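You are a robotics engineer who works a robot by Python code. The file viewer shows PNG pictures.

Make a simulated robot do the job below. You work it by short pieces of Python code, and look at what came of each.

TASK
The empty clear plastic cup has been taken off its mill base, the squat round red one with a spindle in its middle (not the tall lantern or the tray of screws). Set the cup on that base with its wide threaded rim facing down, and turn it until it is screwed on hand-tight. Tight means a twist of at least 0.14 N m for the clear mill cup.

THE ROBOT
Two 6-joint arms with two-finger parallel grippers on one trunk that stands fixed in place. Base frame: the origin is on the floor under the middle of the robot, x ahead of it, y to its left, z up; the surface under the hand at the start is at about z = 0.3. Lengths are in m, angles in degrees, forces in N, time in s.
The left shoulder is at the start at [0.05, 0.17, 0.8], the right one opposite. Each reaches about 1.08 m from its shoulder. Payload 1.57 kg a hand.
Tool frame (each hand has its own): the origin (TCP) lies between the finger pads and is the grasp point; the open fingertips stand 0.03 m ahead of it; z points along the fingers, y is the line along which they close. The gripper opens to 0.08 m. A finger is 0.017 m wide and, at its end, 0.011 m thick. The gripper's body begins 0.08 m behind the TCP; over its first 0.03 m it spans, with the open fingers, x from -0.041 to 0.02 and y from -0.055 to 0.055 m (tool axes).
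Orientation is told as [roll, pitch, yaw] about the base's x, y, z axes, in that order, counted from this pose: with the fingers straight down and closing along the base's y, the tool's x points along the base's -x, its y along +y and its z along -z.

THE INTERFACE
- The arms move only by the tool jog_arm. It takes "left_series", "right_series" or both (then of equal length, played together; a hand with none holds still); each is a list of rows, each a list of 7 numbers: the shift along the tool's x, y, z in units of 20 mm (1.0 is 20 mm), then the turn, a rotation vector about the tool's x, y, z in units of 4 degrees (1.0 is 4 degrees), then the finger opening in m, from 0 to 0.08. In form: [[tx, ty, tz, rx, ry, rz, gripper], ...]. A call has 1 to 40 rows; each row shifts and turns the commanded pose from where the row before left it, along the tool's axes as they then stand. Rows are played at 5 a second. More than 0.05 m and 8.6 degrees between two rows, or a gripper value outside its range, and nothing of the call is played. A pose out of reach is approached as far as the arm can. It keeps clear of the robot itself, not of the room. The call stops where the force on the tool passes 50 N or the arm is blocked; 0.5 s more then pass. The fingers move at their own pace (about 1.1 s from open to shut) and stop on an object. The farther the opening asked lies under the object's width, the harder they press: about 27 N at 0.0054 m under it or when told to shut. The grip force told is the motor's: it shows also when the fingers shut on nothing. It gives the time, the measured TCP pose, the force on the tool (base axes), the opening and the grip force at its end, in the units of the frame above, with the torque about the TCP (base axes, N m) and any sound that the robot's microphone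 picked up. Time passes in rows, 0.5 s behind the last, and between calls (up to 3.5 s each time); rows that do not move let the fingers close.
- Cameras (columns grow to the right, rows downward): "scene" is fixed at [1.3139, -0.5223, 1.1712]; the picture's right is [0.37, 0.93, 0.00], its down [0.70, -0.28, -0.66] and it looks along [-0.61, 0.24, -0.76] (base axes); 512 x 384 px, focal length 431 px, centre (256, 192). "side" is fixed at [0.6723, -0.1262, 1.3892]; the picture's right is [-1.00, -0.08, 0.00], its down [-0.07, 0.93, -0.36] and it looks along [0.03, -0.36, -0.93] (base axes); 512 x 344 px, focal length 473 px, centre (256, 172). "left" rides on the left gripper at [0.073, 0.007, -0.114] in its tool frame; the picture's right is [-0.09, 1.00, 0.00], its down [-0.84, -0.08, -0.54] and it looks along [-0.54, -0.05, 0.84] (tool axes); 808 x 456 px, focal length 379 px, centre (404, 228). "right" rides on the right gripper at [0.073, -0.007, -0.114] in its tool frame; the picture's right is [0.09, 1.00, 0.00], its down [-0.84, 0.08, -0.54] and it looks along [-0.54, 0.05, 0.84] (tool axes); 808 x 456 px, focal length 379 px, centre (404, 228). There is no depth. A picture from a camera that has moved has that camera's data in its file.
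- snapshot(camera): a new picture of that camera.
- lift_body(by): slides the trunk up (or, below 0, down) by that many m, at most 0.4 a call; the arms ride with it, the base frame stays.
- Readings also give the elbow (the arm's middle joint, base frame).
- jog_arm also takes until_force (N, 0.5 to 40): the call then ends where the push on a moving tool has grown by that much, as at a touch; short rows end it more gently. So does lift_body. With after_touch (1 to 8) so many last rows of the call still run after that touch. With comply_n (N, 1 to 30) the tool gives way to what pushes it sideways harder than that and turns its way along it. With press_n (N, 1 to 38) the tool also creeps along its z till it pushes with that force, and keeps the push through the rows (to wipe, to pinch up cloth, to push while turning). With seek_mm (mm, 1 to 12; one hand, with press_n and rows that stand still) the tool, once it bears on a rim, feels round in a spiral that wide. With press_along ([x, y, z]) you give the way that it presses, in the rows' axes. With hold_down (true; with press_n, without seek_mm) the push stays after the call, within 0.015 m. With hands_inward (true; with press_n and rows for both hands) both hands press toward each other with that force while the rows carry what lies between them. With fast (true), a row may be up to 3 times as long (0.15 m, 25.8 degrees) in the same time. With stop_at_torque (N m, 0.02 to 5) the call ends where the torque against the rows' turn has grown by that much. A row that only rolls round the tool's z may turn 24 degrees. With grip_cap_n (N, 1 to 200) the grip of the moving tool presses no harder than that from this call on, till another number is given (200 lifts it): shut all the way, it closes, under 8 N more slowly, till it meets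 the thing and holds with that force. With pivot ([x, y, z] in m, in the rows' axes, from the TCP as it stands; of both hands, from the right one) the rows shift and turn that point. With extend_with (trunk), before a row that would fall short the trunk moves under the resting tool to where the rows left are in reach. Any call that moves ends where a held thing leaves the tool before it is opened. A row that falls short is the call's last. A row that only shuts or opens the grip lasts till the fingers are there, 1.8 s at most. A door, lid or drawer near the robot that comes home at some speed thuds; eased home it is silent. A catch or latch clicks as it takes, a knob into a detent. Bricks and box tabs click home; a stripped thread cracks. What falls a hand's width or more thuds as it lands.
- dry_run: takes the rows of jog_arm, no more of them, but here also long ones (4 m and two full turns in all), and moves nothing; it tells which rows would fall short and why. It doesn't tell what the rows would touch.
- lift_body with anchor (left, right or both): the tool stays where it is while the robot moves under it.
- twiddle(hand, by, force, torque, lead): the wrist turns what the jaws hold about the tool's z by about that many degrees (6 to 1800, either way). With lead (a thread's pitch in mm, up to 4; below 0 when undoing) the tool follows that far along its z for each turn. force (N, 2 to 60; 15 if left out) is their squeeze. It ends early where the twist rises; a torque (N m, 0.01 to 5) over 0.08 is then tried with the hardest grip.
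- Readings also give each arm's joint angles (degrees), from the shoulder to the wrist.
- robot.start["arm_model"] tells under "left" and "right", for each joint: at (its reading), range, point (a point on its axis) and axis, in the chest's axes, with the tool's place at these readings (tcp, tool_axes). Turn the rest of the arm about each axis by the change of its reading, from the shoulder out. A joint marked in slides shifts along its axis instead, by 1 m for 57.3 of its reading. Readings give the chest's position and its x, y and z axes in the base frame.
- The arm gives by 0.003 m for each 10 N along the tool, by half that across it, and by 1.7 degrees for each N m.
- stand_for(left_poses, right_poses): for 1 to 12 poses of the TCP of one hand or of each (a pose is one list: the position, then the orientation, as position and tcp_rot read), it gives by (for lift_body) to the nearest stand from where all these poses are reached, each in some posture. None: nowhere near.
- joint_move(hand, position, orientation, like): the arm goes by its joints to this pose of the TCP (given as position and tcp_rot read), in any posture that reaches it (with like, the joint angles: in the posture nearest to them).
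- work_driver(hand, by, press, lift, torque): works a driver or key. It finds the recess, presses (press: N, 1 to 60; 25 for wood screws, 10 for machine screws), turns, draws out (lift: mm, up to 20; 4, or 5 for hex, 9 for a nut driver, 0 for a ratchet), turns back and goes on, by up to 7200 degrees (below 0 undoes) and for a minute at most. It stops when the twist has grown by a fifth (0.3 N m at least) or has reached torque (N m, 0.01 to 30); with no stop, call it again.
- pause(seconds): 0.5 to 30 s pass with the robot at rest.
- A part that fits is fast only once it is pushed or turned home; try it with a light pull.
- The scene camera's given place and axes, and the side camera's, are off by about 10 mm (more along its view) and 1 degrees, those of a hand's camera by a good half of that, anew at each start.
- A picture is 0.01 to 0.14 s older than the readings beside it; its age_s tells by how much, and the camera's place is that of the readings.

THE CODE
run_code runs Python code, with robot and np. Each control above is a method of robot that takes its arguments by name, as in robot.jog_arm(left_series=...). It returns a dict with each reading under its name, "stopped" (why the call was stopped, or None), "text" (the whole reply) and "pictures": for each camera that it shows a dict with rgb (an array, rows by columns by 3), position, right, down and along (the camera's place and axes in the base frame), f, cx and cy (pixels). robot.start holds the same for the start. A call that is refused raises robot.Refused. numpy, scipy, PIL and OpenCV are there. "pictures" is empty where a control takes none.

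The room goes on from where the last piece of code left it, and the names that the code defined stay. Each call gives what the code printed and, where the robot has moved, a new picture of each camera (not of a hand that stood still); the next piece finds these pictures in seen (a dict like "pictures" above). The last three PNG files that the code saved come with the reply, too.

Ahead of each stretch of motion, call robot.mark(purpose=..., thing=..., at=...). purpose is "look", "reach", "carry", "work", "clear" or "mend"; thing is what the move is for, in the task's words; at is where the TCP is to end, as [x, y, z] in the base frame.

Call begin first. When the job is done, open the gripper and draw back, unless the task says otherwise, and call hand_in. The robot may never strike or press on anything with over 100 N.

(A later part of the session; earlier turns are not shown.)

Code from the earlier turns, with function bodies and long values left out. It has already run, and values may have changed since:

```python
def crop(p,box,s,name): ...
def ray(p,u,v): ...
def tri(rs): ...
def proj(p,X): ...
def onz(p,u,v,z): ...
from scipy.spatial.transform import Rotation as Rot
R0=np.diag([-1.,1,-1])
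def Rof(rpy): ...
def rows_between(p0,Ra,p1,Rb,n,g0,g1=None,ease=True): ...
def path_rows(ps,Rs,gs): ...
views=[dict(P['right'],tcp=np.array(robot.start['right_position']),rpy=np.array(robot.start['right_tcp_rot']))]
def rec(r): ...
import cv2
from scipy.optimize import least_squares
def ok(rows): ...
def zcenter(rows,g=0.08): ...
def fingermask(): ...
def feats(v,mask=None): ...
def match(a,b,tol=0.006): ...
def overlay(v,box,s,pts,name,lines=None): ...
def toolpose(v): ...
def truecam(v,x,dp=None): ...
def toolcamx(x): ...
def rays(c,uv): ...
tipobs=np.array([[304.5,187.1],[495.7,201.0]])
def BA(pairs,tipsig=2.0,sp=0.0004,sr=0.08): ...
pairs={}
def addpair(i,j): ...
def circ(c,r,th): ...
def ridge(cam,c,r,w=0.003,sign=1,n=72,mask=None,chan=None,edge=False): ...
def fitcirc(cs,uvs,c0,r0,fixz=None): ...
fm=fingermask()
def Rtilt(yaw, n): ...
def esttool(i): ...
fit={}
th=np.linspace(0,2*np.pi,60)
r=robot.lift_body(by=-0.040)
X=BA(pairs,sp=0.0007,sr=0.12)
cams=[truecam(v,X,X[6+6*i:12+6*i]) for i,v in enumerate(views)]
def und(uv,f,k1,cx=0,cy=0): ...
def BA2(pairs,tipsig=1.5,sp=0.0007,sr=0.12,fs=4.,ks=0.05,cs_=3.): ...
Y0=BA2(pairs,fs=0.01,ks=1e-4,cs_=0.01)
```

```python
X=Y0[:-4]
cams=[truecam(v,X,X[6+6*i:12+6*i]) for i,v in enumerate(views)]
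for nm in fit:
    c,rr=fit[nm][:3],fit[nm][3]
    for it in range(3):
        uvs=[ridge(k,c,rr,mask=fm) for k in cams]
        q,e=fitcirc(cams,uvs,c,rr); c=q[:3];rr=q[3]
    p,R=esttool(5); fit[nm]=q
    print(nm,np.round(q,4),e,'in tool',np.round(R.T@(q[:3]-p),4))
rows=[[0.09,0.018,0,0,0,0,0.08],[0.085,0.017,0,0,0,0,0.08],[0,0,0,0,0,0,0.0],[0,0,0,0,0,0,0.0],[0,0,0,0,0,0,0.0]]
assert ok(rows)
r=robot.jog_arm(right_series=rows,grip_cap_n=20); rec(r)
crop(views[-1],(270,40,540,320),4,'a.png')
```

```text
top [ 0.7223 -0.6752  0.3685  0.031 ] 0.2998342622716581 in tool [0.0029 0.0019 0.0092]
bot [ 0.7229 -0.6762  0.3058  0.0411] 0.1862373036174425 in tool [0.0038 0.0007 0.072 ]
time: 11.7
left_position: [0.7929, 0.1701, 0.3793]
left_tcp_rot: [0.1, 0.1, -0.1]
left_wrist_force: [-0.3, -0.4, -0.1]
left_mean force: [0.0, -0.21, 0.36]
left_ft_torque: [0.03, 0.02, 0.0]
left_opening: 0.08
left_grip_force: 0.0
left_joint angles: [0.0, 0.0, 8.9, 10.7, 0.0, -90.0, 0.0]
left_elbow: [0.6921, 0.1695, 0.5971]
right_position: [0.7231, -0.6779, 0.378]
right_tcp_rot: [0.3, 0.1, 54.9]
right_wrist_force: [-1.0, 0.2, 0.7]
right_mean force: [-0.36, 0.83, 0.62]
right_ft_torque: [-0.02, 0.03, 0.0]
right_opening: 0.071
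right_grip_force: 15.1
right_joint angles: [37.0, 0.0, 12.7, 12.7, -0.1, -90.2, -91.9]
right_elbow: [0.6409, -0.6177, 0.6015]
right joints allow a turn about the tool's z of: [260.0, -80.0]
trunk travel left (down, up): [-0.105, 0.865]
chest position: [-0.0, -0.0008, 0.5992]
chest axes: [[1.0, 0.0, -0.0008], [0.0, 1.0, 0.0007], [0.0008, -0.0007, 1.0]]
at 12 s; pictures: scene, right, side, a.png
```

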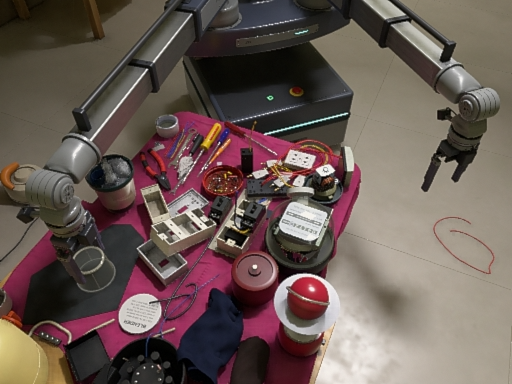

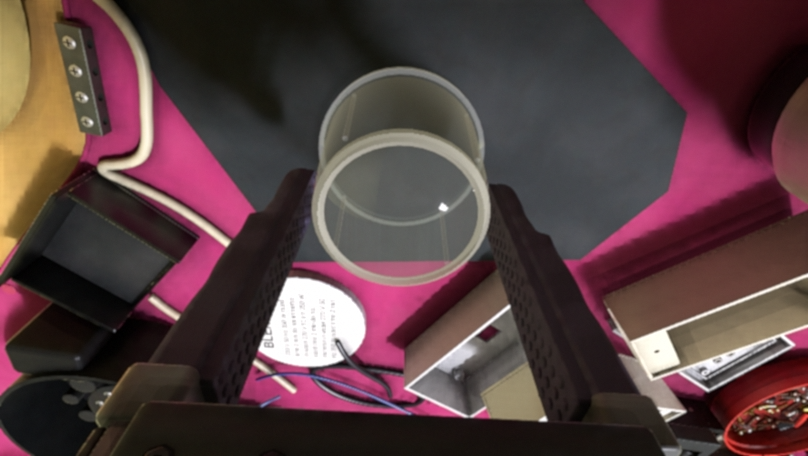

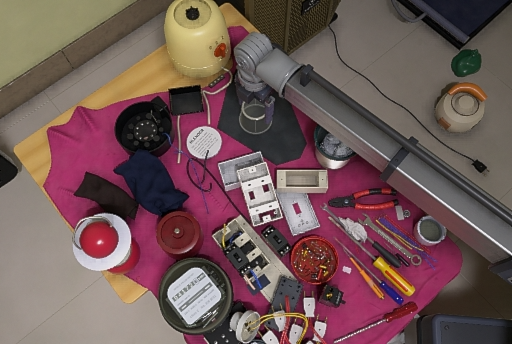

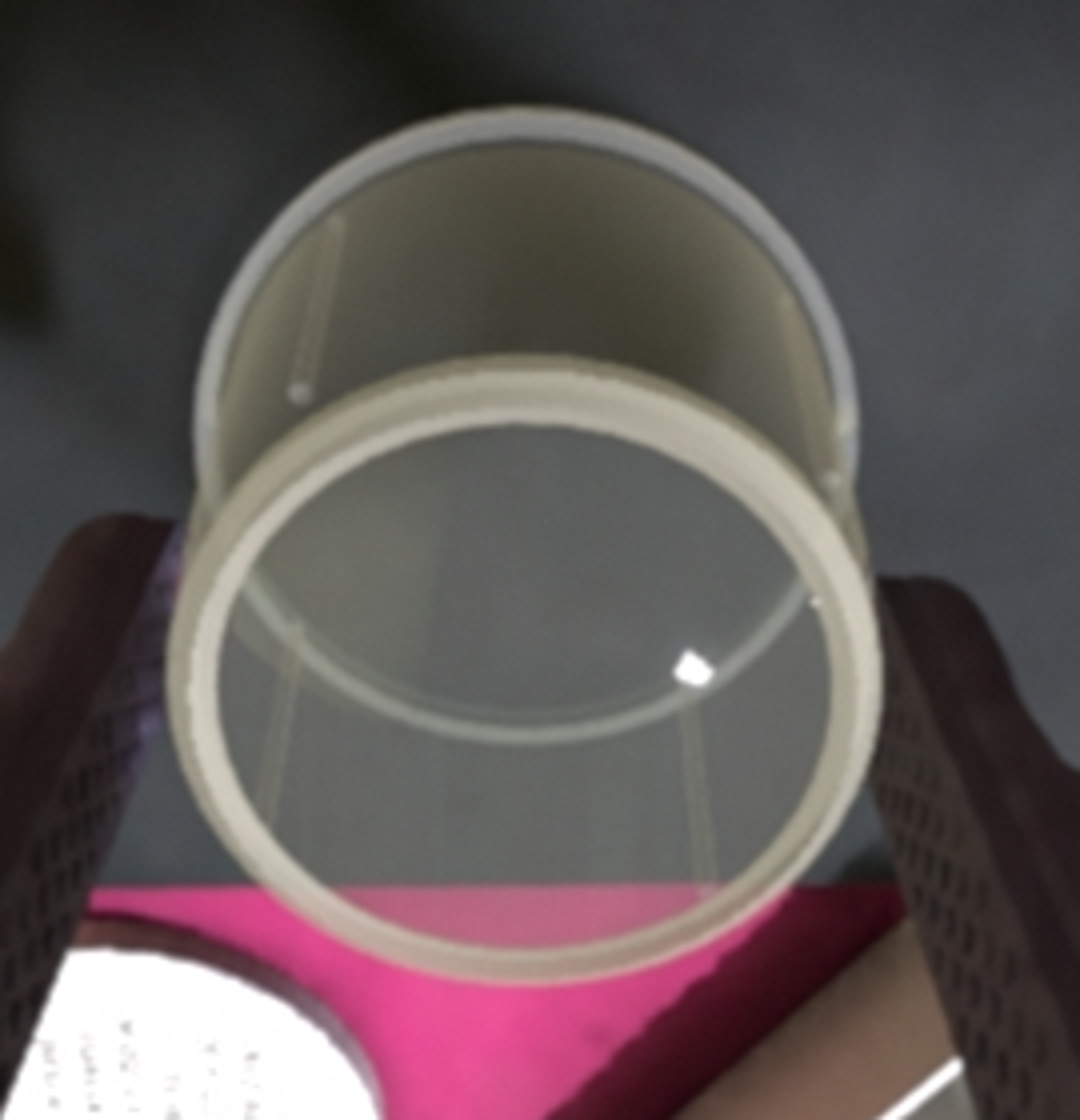

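```python
def toolview(v,x=None):
    # camera expressed in a frame with z up: tool frame turned by R0 (origin TCP)
    c=toolcamx(X if x is None else x)
    return dict(position=R0@c['position'],right=R0@c['right'],down=R0@c['down'],along=R0@c['along'],f=379.,cx=404.,cy=228.,rgb=v['rgb'])
def cupintool(v,show=None):
    c=toolview(v); out=[]
    for c0,rr in [([0,0,-0.072],0.0411),([0,0,-0.009],0.031)]:
        for it in range(3):
            uv=ridge(c,c0,rr,w=0.0025)
            def res(q):
                d=rays(c,uv); Xp=c['position']+d*((q[2]-c['position'][2])/d[:,2])[:,None]
                return (np.hypot(Xp[:,0]-q[0],Xp[:,1]-q[1])-rr)*1e3
            s=least_squares(res,c0,loss='cauchy',f_scale=0.2,x_scale=1e-3); c0=s.x
        print('ring in tool',np.round(R0@c0*1e3,2),round(np.median(np.abs(s.fun)),2),len(uv)); out.append((c0,rr))
    return out
cupintool(views[6])
for i in (2,3):
    u=proj(cams[i],[0.867,-0.355,0.35])[0]; print(u)
    b=(int(u[0])-55,int(u[1])-60,int(u[0])+55,int(u[1])+50); print(b)
    vv=dict(rgb=(255*(views[i]['rgb']/255.)**0.7).astype(np.uint8))
    crop(vv,b,9,f'a{i}.png')
```

```text
ring in tool [ 0.45 -0.22 71.42] 0.09 65
ring in tool [-1.    0.81  9.22] 0.15 66
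[431.00486325 357.80976697]
(376, 297, 486, 407)
[430.0617338  353.09475858]
(375, 293, 485, 403)
at 12 s; pictures: a2.png, a3.png
```

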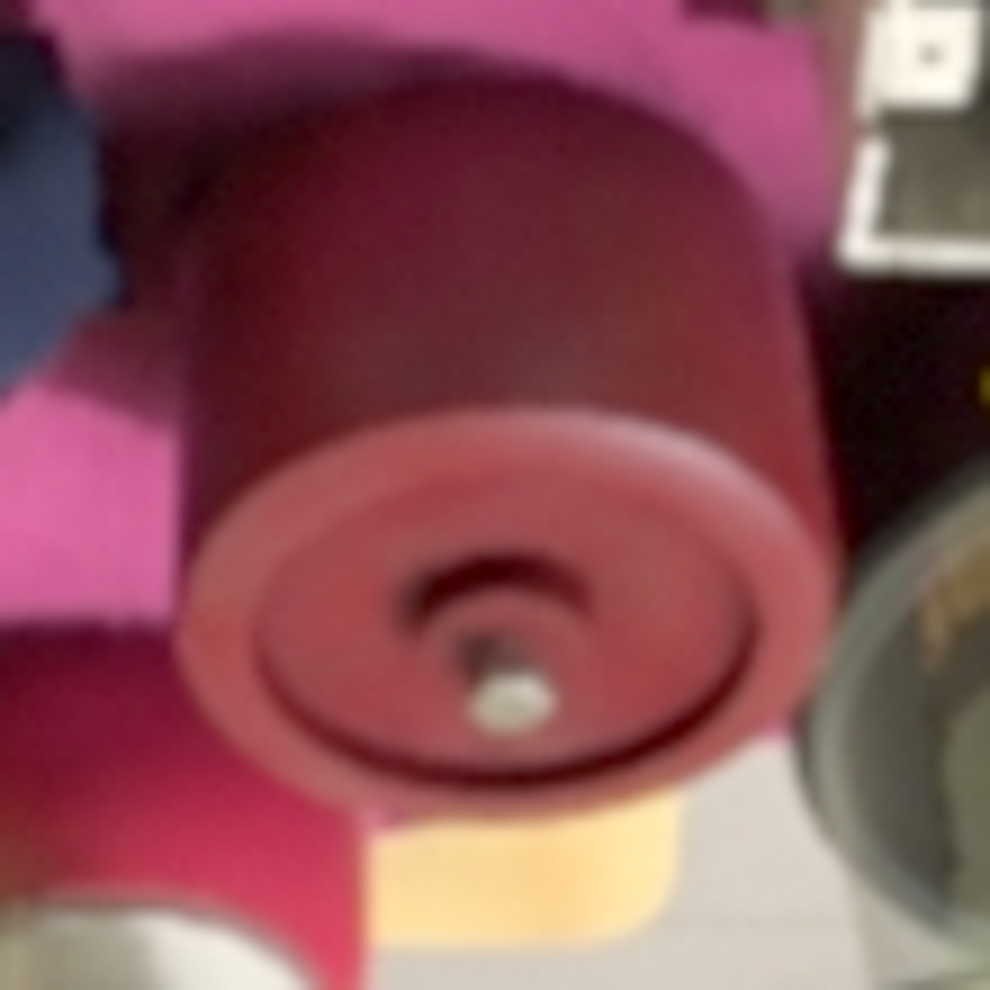

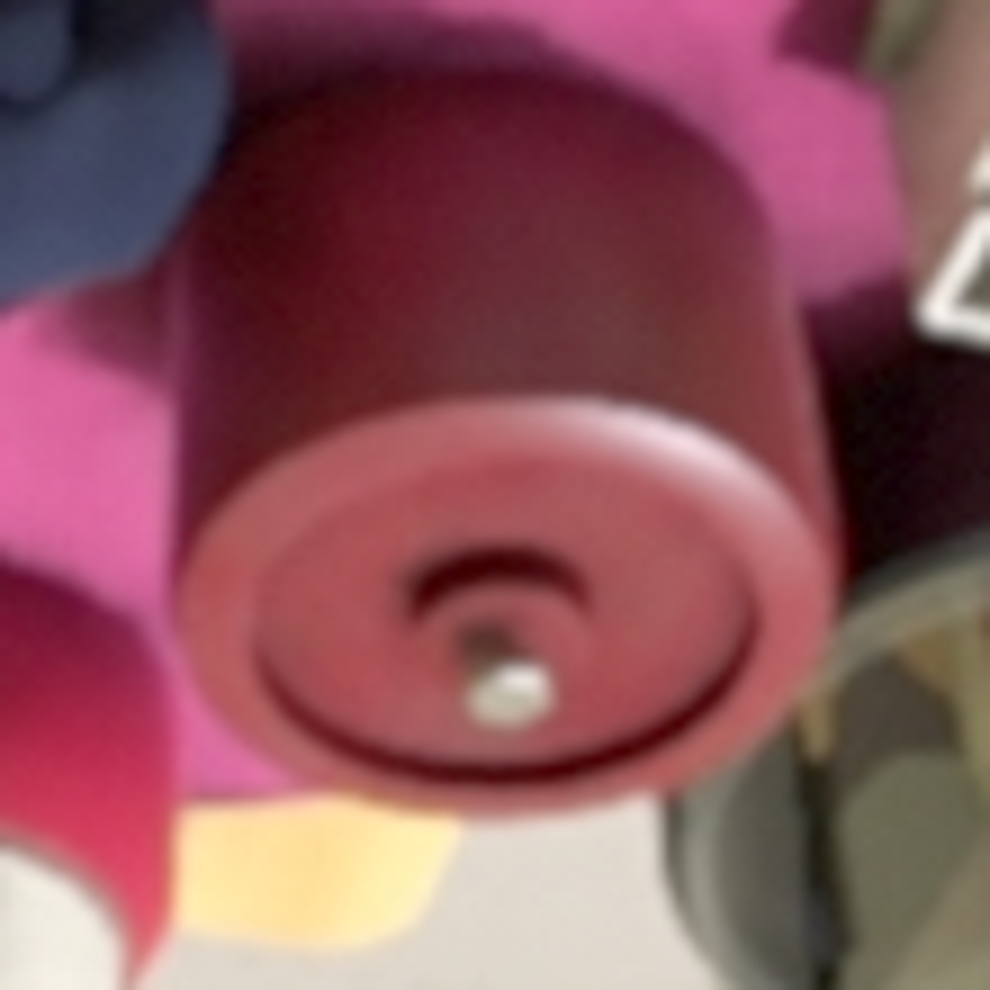

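```python
sp_obs={0:(521.6,388.0),2:(376+512/9,297+703/9),3:(375+510/9,293+693/9)}
S,e=tri([ray(cams[i],*u) for i,u in sp_obs.items()]);print(S,e)
for i in (0,1,2,3):
    print(i,proj(cams[i],S))
for z in (0.36,0.365,0.37):
    a=onz(cams[3],375+177/9,293+612/9,z);b=onz(cams[3],375+836/9,293+595/9,z);c=onz(cams[3],375+520/9,293+396/9,z);d=onz(cams[3],375+500/9,293+820/9,z)
    print(z,(a+b)/2,np.linalg.norm(a-b),(c+d)/2,np.linalg.norm(c-d))
    a=onz(cams[3],375+255/9,293+628/9,z);b=onz(cams[3],375+760/9,293+612/9,z);d=onz(cams[3],375+500/9,293+785/9,z)
    print('  recess',(a+b)/2,np.linalg.norm(a-b),np.linalg.norm(d[:2]-S[:2]))
```

```text
[ 0.86761974 -0.35282038  0.37513222] [np.float64(0.0005319272532744256), np.float64(0.0005600855397683769), np.float64(5.168934064883221e-05)]
0 [[521.80267938 388.39245592]]
1 [[512.90410307 387.68230058]]
2 [[432.90299706 374.65446113]]
3 [[431.63054641 370.01676418]]
0.36 [ 0.86697397 -0.35305185  0.36      ] 0.09775470417872491 [ 0.86817794 -0.34965935  0.36      ] 0.0970738935797381
  recess [ 0.86858877 -0.34962458  0.36      ] 0.0752125886775619 0.04275942721612261
0.365 [ 0.86427605 -0.35889682  0.365     ] 0.09627164334061572 [ 0.86546176 -0.35555579  0.365     ] 0.09560116148791276
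  recess [ 0.86586636 -0.35552154  0.365     ] 0.07407151985905701 0.03567984775778297
0.37 [ 0.86157814 -0.36474179  0.37      ] 0.09478858250250628 [ 0.86274558 -0.36145222  0.37      ] 0.09412842939608747
  recess [ 0.86314395 -0.3614185   0.37      ] 0.07293045104055215 0.028606671844317498
at 12 s; pictures: none, as the robot has not moved
```

```python
robot.mark(purpose='carry',thing='clear mill cup',at=[0.8676,-0.3528,0.436])
r=robot.lift_body(by=0.10); rec(r)
cupintool(views[-1])
pc=np.array(r['right_position']); 
Rc=Rof([0.15,0,54.9])
rows=rows_between(pc,Rc,[0.8676,-0.3528,pc[2]],Rof([0,0,148]),20,0.0)
print(np.round(np.abs(rows).max(0),2))
print([round(zcenter(rows[:k]+[[0,0,0,0,0,0,0.0]])[1],2) for k in range(2,21,2)])
print([zcenter(rows[:k])[0] for k in range(2,21,2)])
print([round(zcenter([[0,0,0,0,0,0,0.0]]*(k+1))[1],2) for k in range(2,21,4)])
```

```text
time: 13.4
left_position: [0.7928, 0.1692, 0.4787]
left_tcp_rot: [0.1, 0.1, -0.1]
left_wrist_force: [-0.5, 0.4, -0.1]
left_ft_torque: [0.0, 0.02, 0.02]
left_opening: 0.08
left_grip_force: 0.1
left_joint angles: [0.0, 0.0, 8.9, 10.7, 0.0, -90.0, 0.0]
left_elbow: [0.6921, 0.1692, 0.6993]
right_position: [0.7228, -0.6779, 0.4772]
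right_tcp_rot: [0.2, 0.1, 54.9]
right_wrist_force: [-0.3, 0.4, -0.8]
right_ft_torque: [0.01, 0.0, 0.01]
right_opening: 0.071
right_grip_force: 14.2
right_joint angles: [37.0, 0.0, 12.7, 12.7, -0.1, -90.1, -91.9]
right_elbow: [0.6439, -0.6176, 0.7001]
trunk travel left (down, up): [-0.205, 0.765]
chest position: [-0.0001, -0.0009, 0.7003]
chest axes: [[1.0, 0.0, -0.0009], [0.0, 1.0, 0.0008], [0.0009, -0.0008, 1.0]]
ring in tool [ 0.37 -0.25 71.49] 0.16 62
ring in tool [-1.02  0.86  9.3 ] 0.17 49
[1.21 0.97 0.   0.   0.   1.74 0.  ]
[-0.05, -0.44, -0.6, -0.55, -0.66, -0.33, 0.11, 0.44, 0.05, -0.11]
[[-2.2421875, 2.7890625], [-2.6796875, 2.3515625], [-3.2265625, 1.6953125], [-2.8984375, 2.0234375], [-3.1171875, 1.8046875], [-3.0078125, 1.9140625], [-2.0234375, 3.0078125], [-1.6953125, 3.3359375], [-2.2421875, 2.7890625], [-3.1171875, 2.2421875]]
[-0.11, -0.05, -0.05, 0.05, 0.11]
at 13 s; pictures: scene, right, left, side
```

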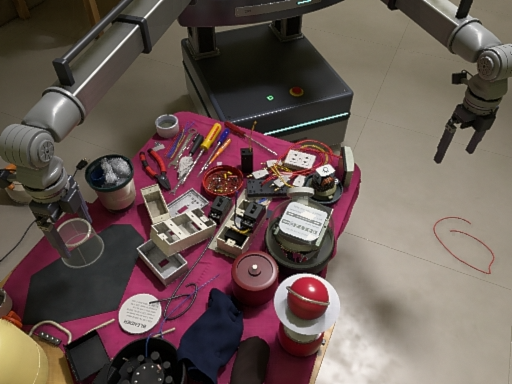

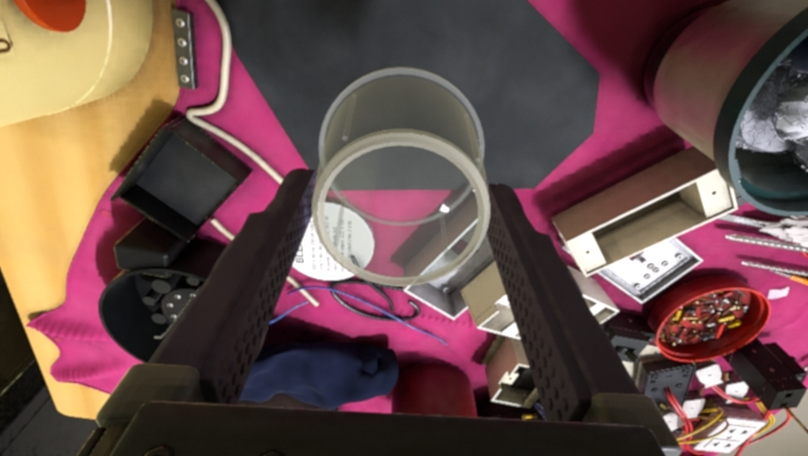

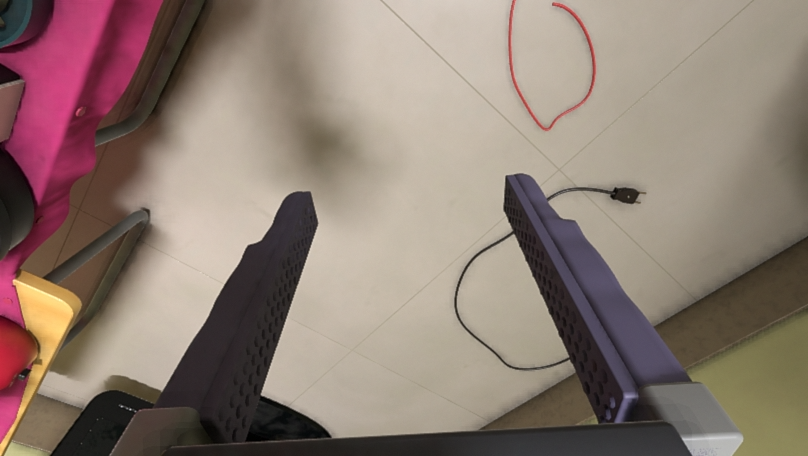

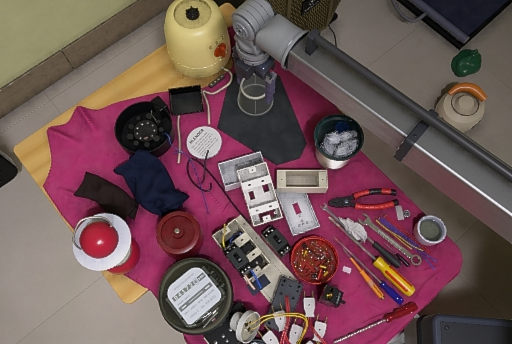

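```python
assert ok(rows)
r=robot.jog_arm(right_series=rows); rec(r)
cupintool(views[-1])
p,R=toolpose(views[-1]);print(np.round(p,4),np.round(Rot.from_matrix(R@R0.T).as_euler('xyz',degrees=True),2))
crop(views[-1],(290,20,520,300),4,'a.png')
```

```text
time: 17.6
left_position: [0.7928, 0.1695, 0.4785]
left_tcp_rot: [0.1, 0.1, -0.1]
left_wrist_force: [0.2, -0.3, -0.1]
left_ft_torque: [-0.01, -0.03, -0.02]
left_opening: 0.08
left_grip_force: 0.0
left_joint angles: [0.0, 0.0, 8.9, 10.7, 0.0, -90.0, 0.0]
left_elbow: [0.6921, 0.1692, 0.6993]
right_position: [0.8668, -0.3517, 0.478]
right_tcp_rot: [0.1, 0.3, 147.9]
right_wrist_force: [-0.1, -0.6, 0.2]
right_ft_torque: [-0.01, 0.0, -0.02]
right_opening: 0.071
right_grip_force: 15.0
right_joint angles: [12.5, 0.0, 12.5, 12.5, -0.3, -89.8, -160.4]
right_elbow: [0.7682, -0.3266, 0.6961]
right joints allow a turn about the tool's z of: [330.0, -10.0]
trunk travel left (down, up): [-0.205, 0.765]
chest position: [0.0, -0.0006, 0.7003]
chest axes: [[1.0, 0.0, -0.0011], [0.0, 1.0, 0.0002], [0.0011, -0.0002, 1.0]]
ring in tool [-0.2  -0.11 72.33] 0.16 68
ring in tool [-1.27 -0.75  9.74] 0.24 62
[ 0.8665 -0.3504  0.4771] [2.7000e-01 1.0000e-01 1.4791e+02]
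at 18 s; pictures: scene, right, side, a.png
```

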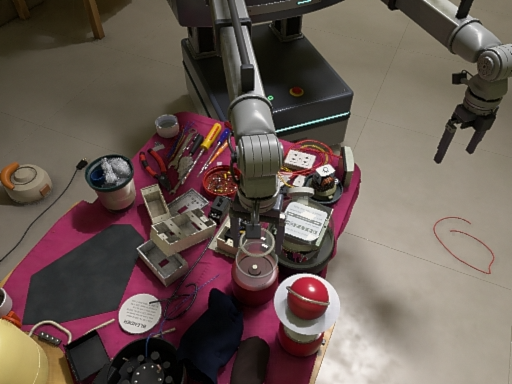

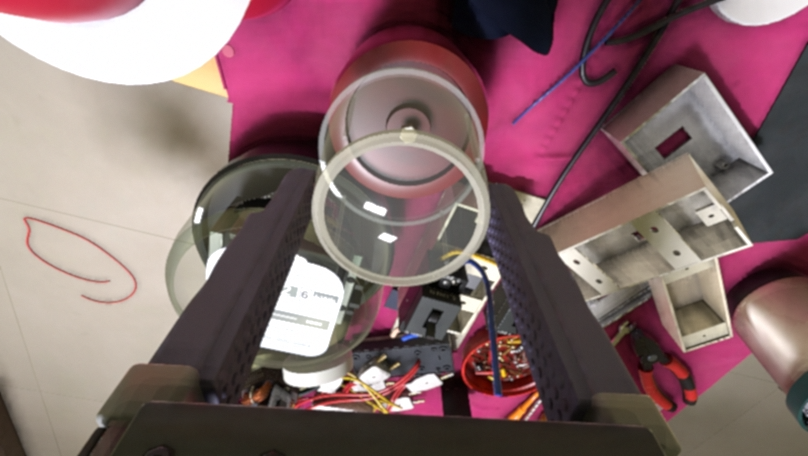

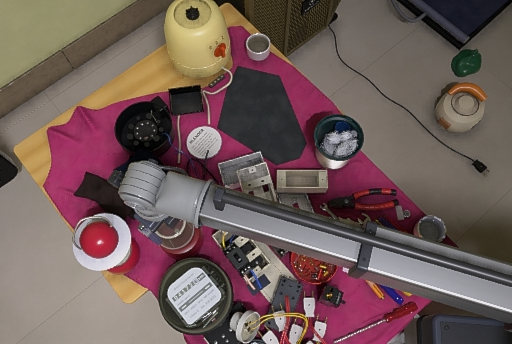

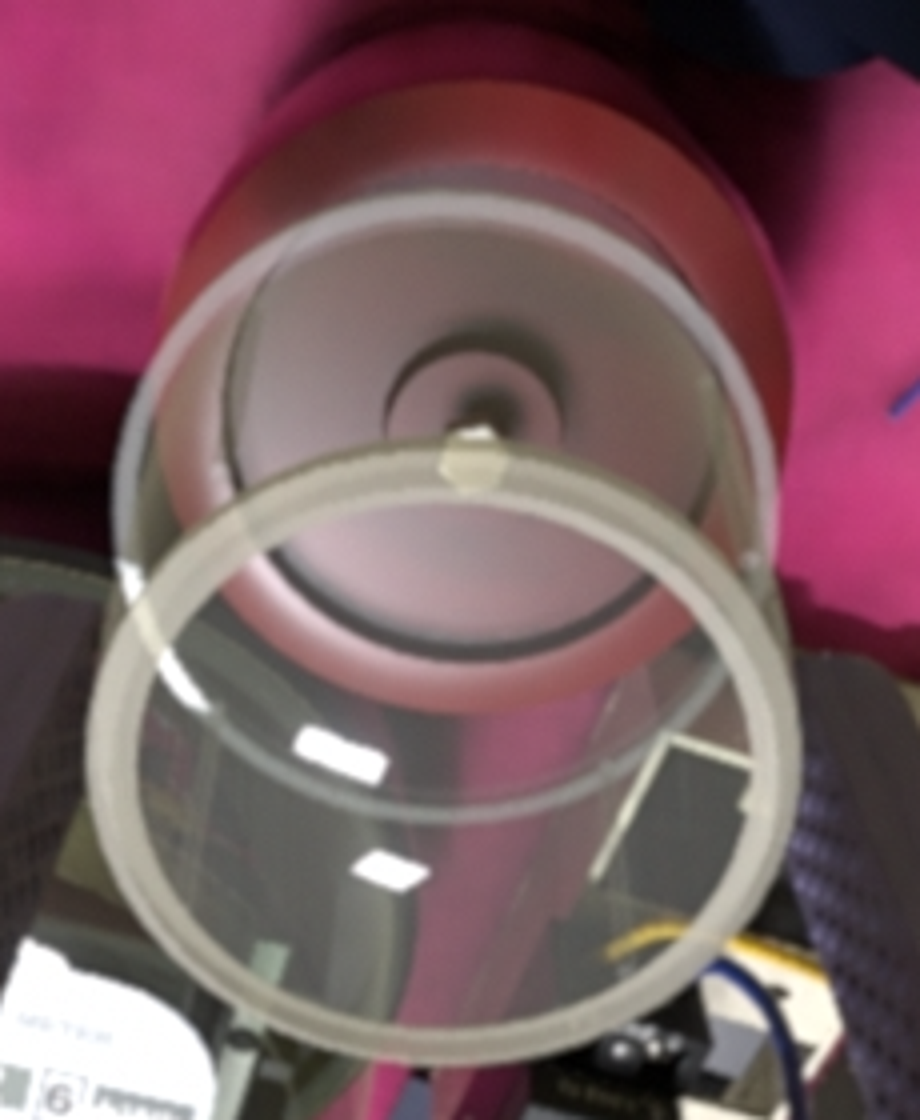

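```python
fm2=fingermask()
cv2.circle(fm2,(402,150),92,0,-1);cv2.circle(fm2,(402,207),98,0,-1)
cv2.fillPoly(fm2,[np.array([(280,160),(325,165),(320,215),(232,398),(570,415),(475,215),(480,178),(530,178),(590,245),(655,385),(100,380)])],255*0) if False else None
cv2.fillPoly(fm2,[np.array([(280,160),(325,165),(322,215),(236,400),(200,400)]),np.array([(480,178),(475,215),(565,418),(600,418),(520,178)])],0)
for v in views[6:]: feats(v,fm2)
for i,j in [(5,6),(4,7),(3,7),(6,7),(2,7),(7,8),(3,8),(2,8),(0,8),(1,8),(4,8)]: addpair(i,j)
Y0=BA2(pairs,fs=0.01,ks=1e-4,cs_=0.01); X=Y0[:-4]
cams=[truecam(v,X,X[6+6*i:12+6*i]) for i,v in enumerate(views)]
sp_obs[8]=(290+474/4,20+459/4)
S,e=tri([ray(cams[i],*u) for i,u in sp_obs.items()]);print(S,e)
p,R=esttool(8);print(p,np.round(Rot.from_matrix(R@R0.T).as_euler('xyz',degrees=True),2),'spindle in tool',R.T@(S-p))
overlay(cams[8],(310,20,510,220),5,np.vstack([proj(cams[8],circ([S[0],S[1],0.3615],0.0486,th)),proj(cams[8],circ([S[0],S[1],0.3635],0.037,th)),proj(cams[8],S)]),'a.png')
```

```text
5 6 314
4 7 182
3 7 202
6 7 42
2 7 102
7 8 1
3 8 2
2 8 4
0 8 4
1 8 3
4 8 0
mount mm [0.88 0.94 1.94] +- [0.81 0.62 1.31] deg [-0.01  0.    0.16] +- [0.12 0.11 0.17]
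f,k1,cx,cy 379.00026659288113 4.654766032578196e-06 [7.60658326e-05 6.56089669e-05] +- 0.009999728712311374 9.975795208295768e-05 [0.00999934 0.00999968]
tip res [ 0.98587723 -0.5756483  -0.58997776  0.78619366] med 0.7697194656490832 cost 1664.2850901323175
(0, 2) 61 0.66; (1, 2) 79 0.65; (0, 3) 32 0.96; (1, 3) 35 1.15; (2, 3) 211 0.72; (2, 4) 49 0.92; (3, 4) 73 0.92; (0, 4) 12 1.8; (4, 5) 212 0.91; (3, 5) 21 0.86; (2, 5) 23 1.35; (5, 6) 314 0.63; (4, 7) 182 0.65; (3, 7) 202 0.74; (6, 7) 42 1.31; (2, 7) 102 0.86; 
[[-0.54 -0.69  0.11 -0.01  0.01  0.02]
 [ 0.26  0.37 -0.14 -0.1   0.03  0.  ]
 [-0.55  1.5  -0.46 -0.    0.15  0.03]
 [ 0.31 -1.23 -0.39  0.04 -0.03 -0.02]
 [-0.12  0.48 -0.08  0.07  0.08  0.02]
 [ 0.76 -0.81  0.22  0.11 -0.2   0.01]
 [ 0.14  0.2   0.49 -0.08 -0.04 -0.1 ]
 [-0.24  0.19  0.26 -0.01  0.08  0.04]
 [-0.    0.   -0.    0.   -0.   -0.  ]]
[ 0.86638442 -0.35429036  0.37666175] [np.float64(0.000994341193353562), np.float64(0.0006795170706645973), np.float64(0.0005592108083460602), np.float64(0.0005891630021978095)]
[ 0.86652796 -0.35036154  0.477109  ] [2.7000e-01 1.0000e-01 1.4791e+02] spindle in tool [0.001796   0.0029347  0.10046525]
at 18 s; pictures: a.png
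```

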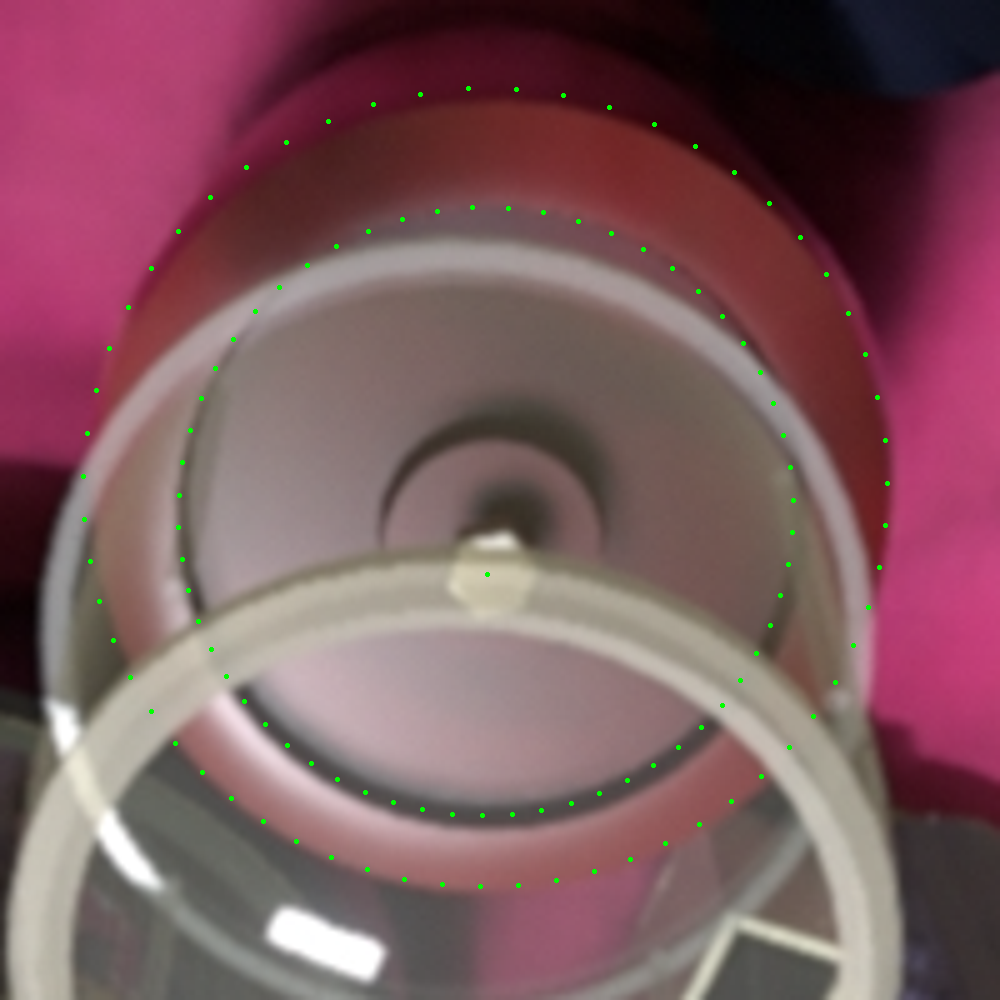

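```python
def P5(l,ox,oy,s): return np.array(l,float)/s+np.array([ox,oy])
outer={8:P5([(480,100),(560,103),(650,128),(740,183),(800,245),(850,325),(880,410),(887,480),(380,114),(300,152),(230,203),(160,285),(120,355),(92,520),(100,590),(200,768),(290,838),(380,876),(480,891),(570,881),(660,850),(740,800)],310,20,5),
 3:P5([(520,396),(420,404),(330,438),(250,490),(195,555),(177,612),(200,700),(260,770),(400,815),(500,821),(600,810),(700,770),(790,700),(836,595),(810,520),(740,448),(640,408)],375,293,9),
 2:P5([(520,406),(420,417),(330,452),(250,505),(197,570),(178,625),(205,715),(280,782),(500,826),(600,815),(700,783),(790,720),(838,605),(810,530),(740,458),(640,418)],376,297,9)}
rec_={8:P5([(490,829),(400,818),(320,783),(260,730),(580,815),(660,777),(712,730),(178,500),(184,570),(190,420),(215,360),(500,207),(430,212),(570,217),(770,630),(760,362)],310,20,5),
 3:P5([(500,786),(400,773),(310,728),(262,670),(600,770),(690,728),(745,670),(760,612)],375,293,9),
 2:P5([(505,792),(400,778),(310,733),(262,678),(600,778),(690,738),(745,680),(760,620)],376,297,9)}
def basefit():
    def res(q):
        o=[]
        for D,z,r_ in ((outer,q[2],q[3]),(rec_,q[4],q[5])):
            for i,uv in D.items():
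                c=cams[i];d=rays(c,uv); Xp=c['position']+d*((z-c['position'][2])/d[:,2])[:,None]
                o.append((np.hypot(Xp[:,0]-q[0],Xp[:,1]-q[1])-r_)*1e3*(1 if i>=8 else 0.4))
        for i,u in sp_obs.items(): o.append((proj(cams[i],[q[0],q[1],q[6]])[0]-u)*0.6)
        return np.concatenate(o)
    s=least_squares(res,[0.8665,-0.354,0.3615,0.0486,0.3635,0.037,0.376],loss='cauchy',f_scale=0.4,x_scale=1e-3)
    print(np.round(s.x,4),np.median(np.abs(s.fun))); return s.x
B=basefit()
p,R=esttool(8)
print('seat in tool',R.T@(np.array([B[0],B[1],B[4]])-p))
c=cams[8]
for D,z,r_ in ((outer,B[2],B[3]),(rec_,B[4],B[5])):
    q,e=fitcirc([c],[D[8]],[B[0],B[1],z],r_,fixz=z); print(np.round(q,4),e,R.T@(q[:3]-p))
overlay(cams[8],(310,20,510,220),5,np.vstack([proj(cams[8],circ([B[0],B[1],B[2]],B[3],th)),proj(cams[8],circ([B[0],B[1],B[4]],B[5],th)),proj(cams[8],[B[0],B[1],B[6]])]),'a.png')
```

```text
[ 0.8663 -0.3547  0.3644  0.0478  0.3661  0.0374  0.377 ] 0.19723620473369174
seat in tool [0.00190134 0.00327617 0.11107142]
[ 0.8663 -0.3548  0.3644  0.0477] 0.1336152774766286 [0.00196612 0.00333583 0.11271686]
[ 0.8662 -0.3544  0.3661  0.0375] 0.10515933779153136 [0.00170994 0.00304427 0.11107001]
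at 18 s; pictures: a.png
```

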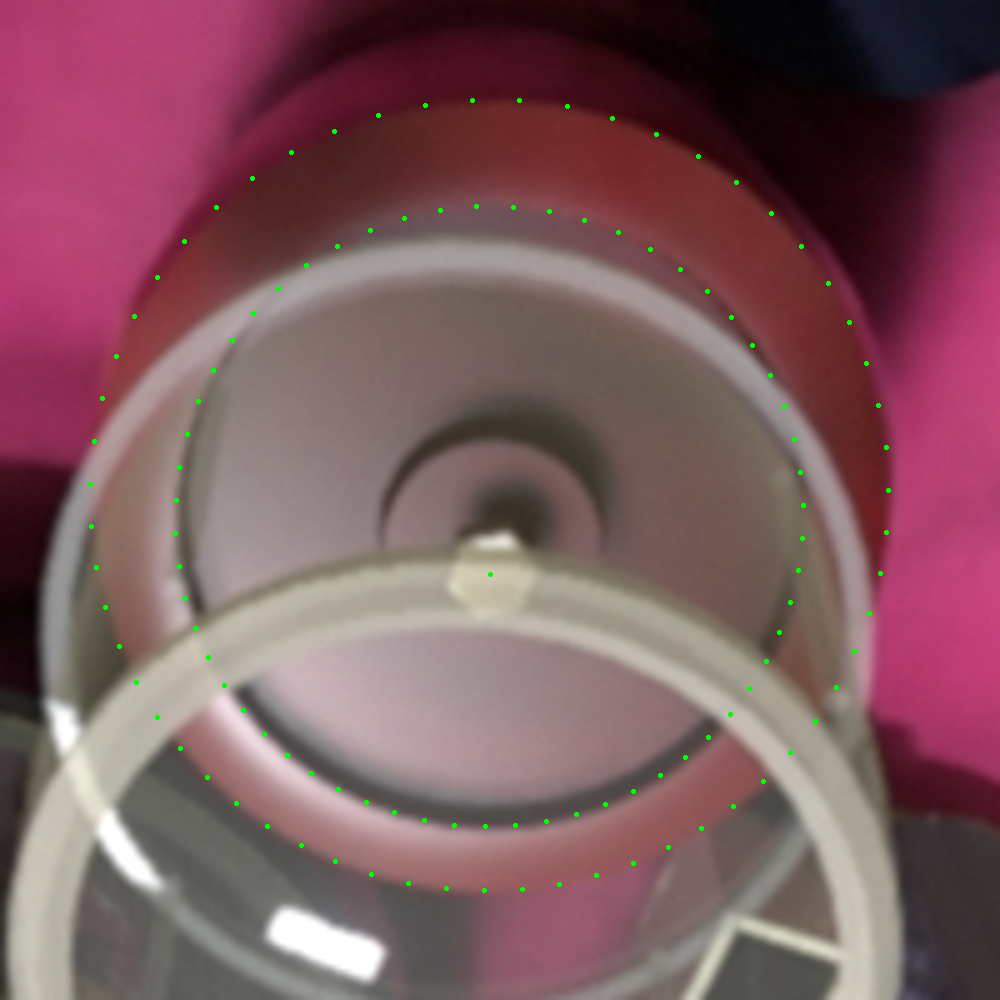

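```python
rows=[[0.04,0.085,0,0,0,0,0.0],[0.04,0.085,0,0,0,0,0.0]]
assert ok(rows)
r=robot.jog_arm(right_series=rows); rec(r)
r=robot.lift_body(by=-0.033); rec(r)
cupintool(views[-1])
p,R=toolpose(views[-1]);print(np.round(p,4),np.round(Rot.from_matrix(R@R0.T).as_euler('xyz',degrees=True),2))
crop(views[-1],(295,35,515,255),5,'a.png')
```

```text
time: 18.5
left_position: [0.7928, 0.1695, 0.4785]
left_tcp_rot: [0.1, 0.1, -0.1]
left_wrist_force: [0.3, -0.5, 0.1]
left_ft_torque: [0.02, 0.0, -0.01]
left_opening: 0.08
left_grip_force: 0.1
left_joint angles: [0.0, 0.0, 8.9, 10.7, 0.0, -90.0, 0.0]
left_elbow: [0.6921, 0.1692, 0.6993]
right_position: [0.8666, -0.3558, 0.4774]
right_tcp_rot: [0.1, 0.3, 147.9]
right_wrist_force: [-0.7, -0.1, -0.9]
right_ft_torque: [0.0, -0.01, 0.01]
right_opening: 0.071
right_grip_force: 15.6
right_joint angles: [12.7, 0.0, 12.5, 12.5, -0.3, -89.8, -160.6]
right_elbow: [0.768, -0.3304, 0.6992]
right joints allow a turn about the tool's z of: [330.0, -10.0]
trunk travel left (down, up): [-0.205, 0.765]
chest position: [0.0, -0.0006, 0.7003]
chest axes: [[1.0, 0.0, -0.0011], [0.0, 1.0, 0.0003], [0.0011, -0.0003, 1.0]]
time: 19.5
left_position: [0.7924, 0.1704, 0.447]
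left_tcp_rot: [0.0, 0.0, -0.1]
left_wrist_force: [0.3, 0.5, -0.2]
left_ft_torque: [-0.02, 0.02, -0.01]
left_opening: 0.08
left_grip_force: 0.0
left_joint angles: [0.0, 0.0, 8.9, 10.7, 0.0, -90.0, 0.0]
left_elbow: [0.6939, 0.1692, 0.6695]
right_position: [0.8677, -0.3556, 0.448]
right_tcp_rot: [0.3, 0.4, 147.7]
right_wrist_force: [1.4, -1.3, 20.4]
right_ft_torque: [-0.1, -0.04, 0.04]
right_opening: 0.0711
right_grip_force: 14.8
right_joint angles: [12.7, 0.0, 12.5, 12.5, -0.4, -89.7, -160.6]
right_elbow: [0.7692, -0.3288, 0.6679]
trunk travel left (down, up): [-0.172, 0.798]
chest position: [-0.0015, 0.001, 0.6661]
chest axes: [[1.0, 0.0, 0.0007], [0.0, 1.0, -0.0005], [-0.0007, 0.0005, 1.0]]
ring in tool [-0.34 -0.12 71.71] 0.17 70
ring in tool [-0.99 -0.66  8.78] 0.12 54
[ 0.8658 -0.3546  0.4469] [  0.29   0.2  147.78]
at 19 s; pictures: scene, right, left, side, a.png
```

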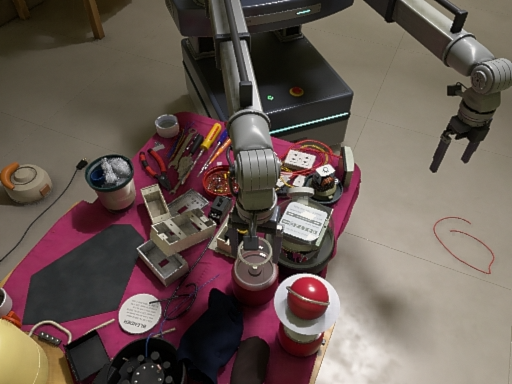

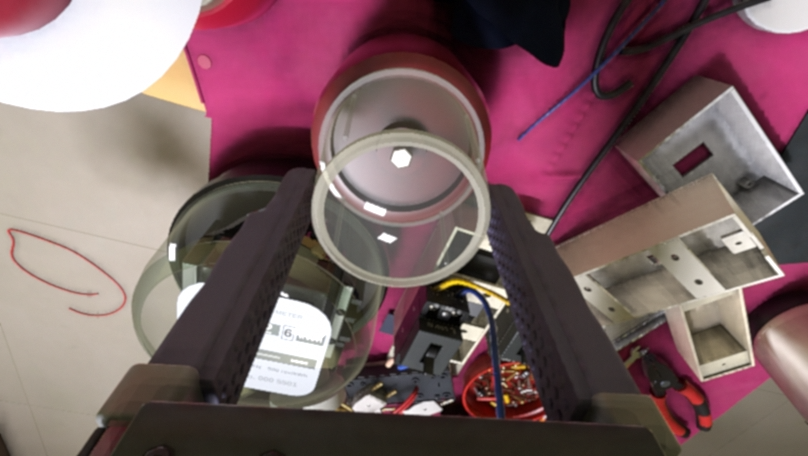

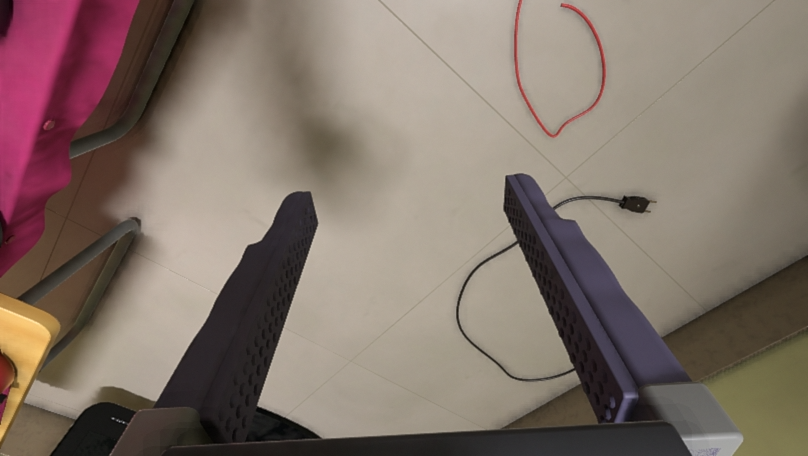

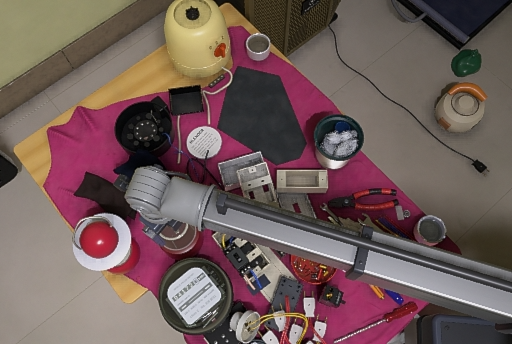

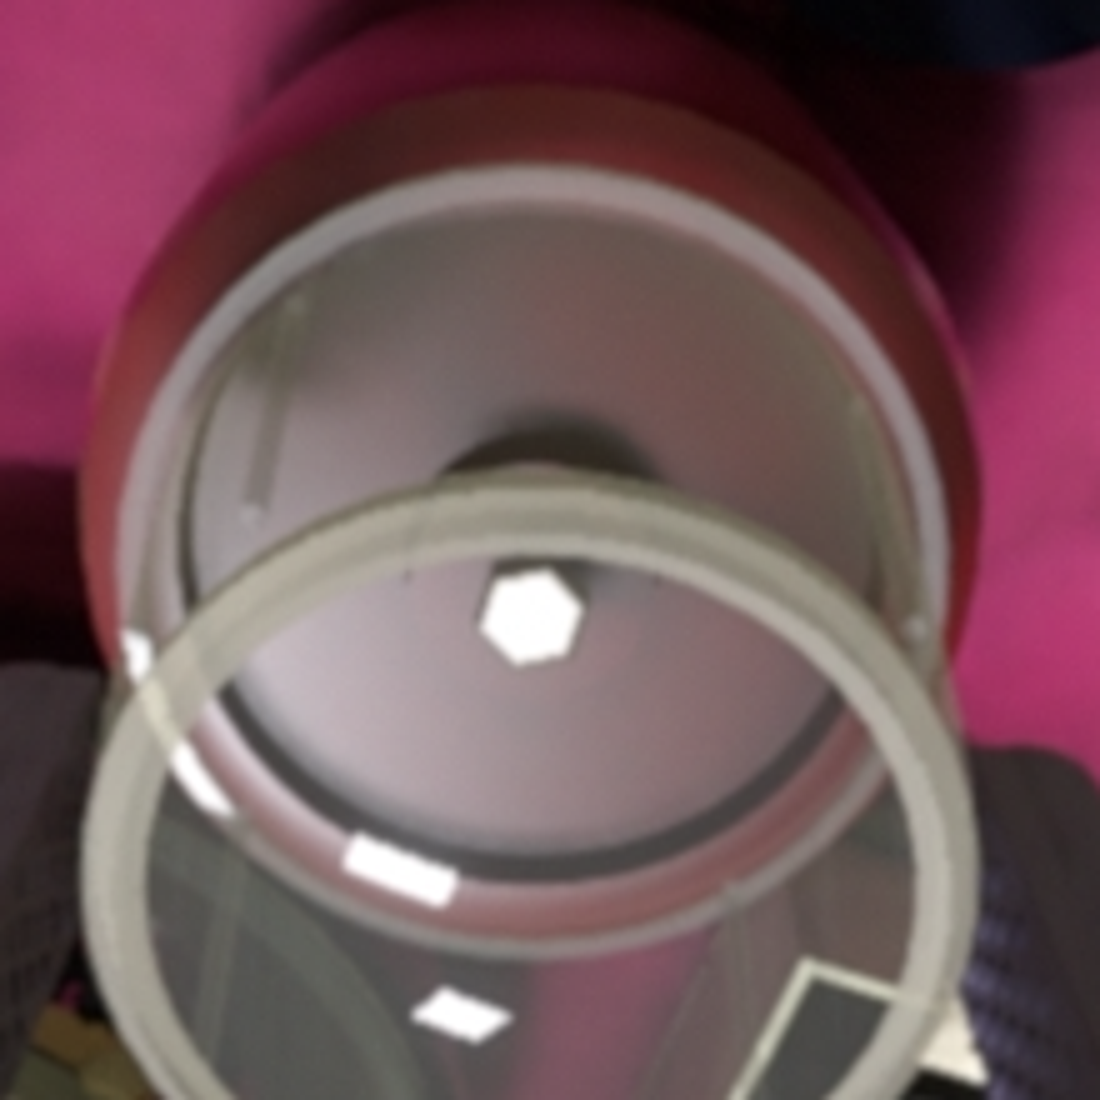

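```python
cams=[truecam(v,X,X[6+6*i:12+6*i] if 12+6*i<=len(X) else None) for i,v in enumerate(views)]
def basetool(v,show=None):
    c=toolview(v); g=c['rgb'].astype(float)
    res_=[]
    return c
c=toolview(views[-1])
o10=P5([(530,82),(640,93),(740,130),(830,190),(900,268),(950,355),(978,470),(975,570),(420,97),(320,138),(230,200),(155,285),(100,385),(80,490),(88,590)],295,35,5)
r10=P5([(520,885),(620,873),(720,835),(800,770),(840,720),(310,805),(250,750),(220,705),(180,540),(185,470),(185,590)],295,35,5)
def fitfixr(c,uv,c0,rr):
    def res(q):
        d=rays(c,uv); Xp=c['position']+d*((q[2]-c['position'][2])/d[:,2])[:,None]
        return (np.hypot(Xp[:,0]-q[0],Xp[:,1]-q[1])-rr)*1e3
    s=least_squares(res,c0,loss='cauchy',f_scale=0.3,x_scale=1e-3); return np.round(R0@s.x*1e3,2),round(np.median(np.abs(s.fun)),2)
print('outer',fitfixr(c,o10,[0,0,-0.083],0.0478))
print('recess',fitfixr(c,r10,[0,0,-0.082],0.0374))
spu=(295+531/5,35+617/5)
for z in (-0.068,-0.070,-0.072,-0.074): print(z,R0@onz(c,*spu,z)*1e3)
S2,e=tri([ray(cams[i],*u) for i,u in sp_obs.items()]+[ray(cams[10],*spu)]);print(S2,e)
crop(seen['scene'],(215,215,295,315),10,'a.png')
crop(seen['side'],(130,180,230,280),9,'b.png')
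```

```text
outer (array([ 8.000e-02, -3.700e-01,  8.184e+01]), np.float64(0.16))
recess (array([ 4.10e-01, -6.00e-02,  7.88e+01]), np.float64(0.16))
-0.068 [ 0.41883543 -0.37476825 68.        ]
-0.07 [-0.39847466 -0.31596885 70.        ]
-0.072 [-1.21578476 -0.25716946 72.        ]
-0.074 [-2.03309485 -0.19837007 74.        ]
[ 0.86612568 -0.35447416  0.37690922] [np.float64(0.0010657594039679818), np.float64(0.0006748073253771587), np.float64(0.0007163633602225052), np.float64(0.00041524326292311924), np.float64(0.0004826261198961491)]
at 19 s; pictures: a.png, b.png
```

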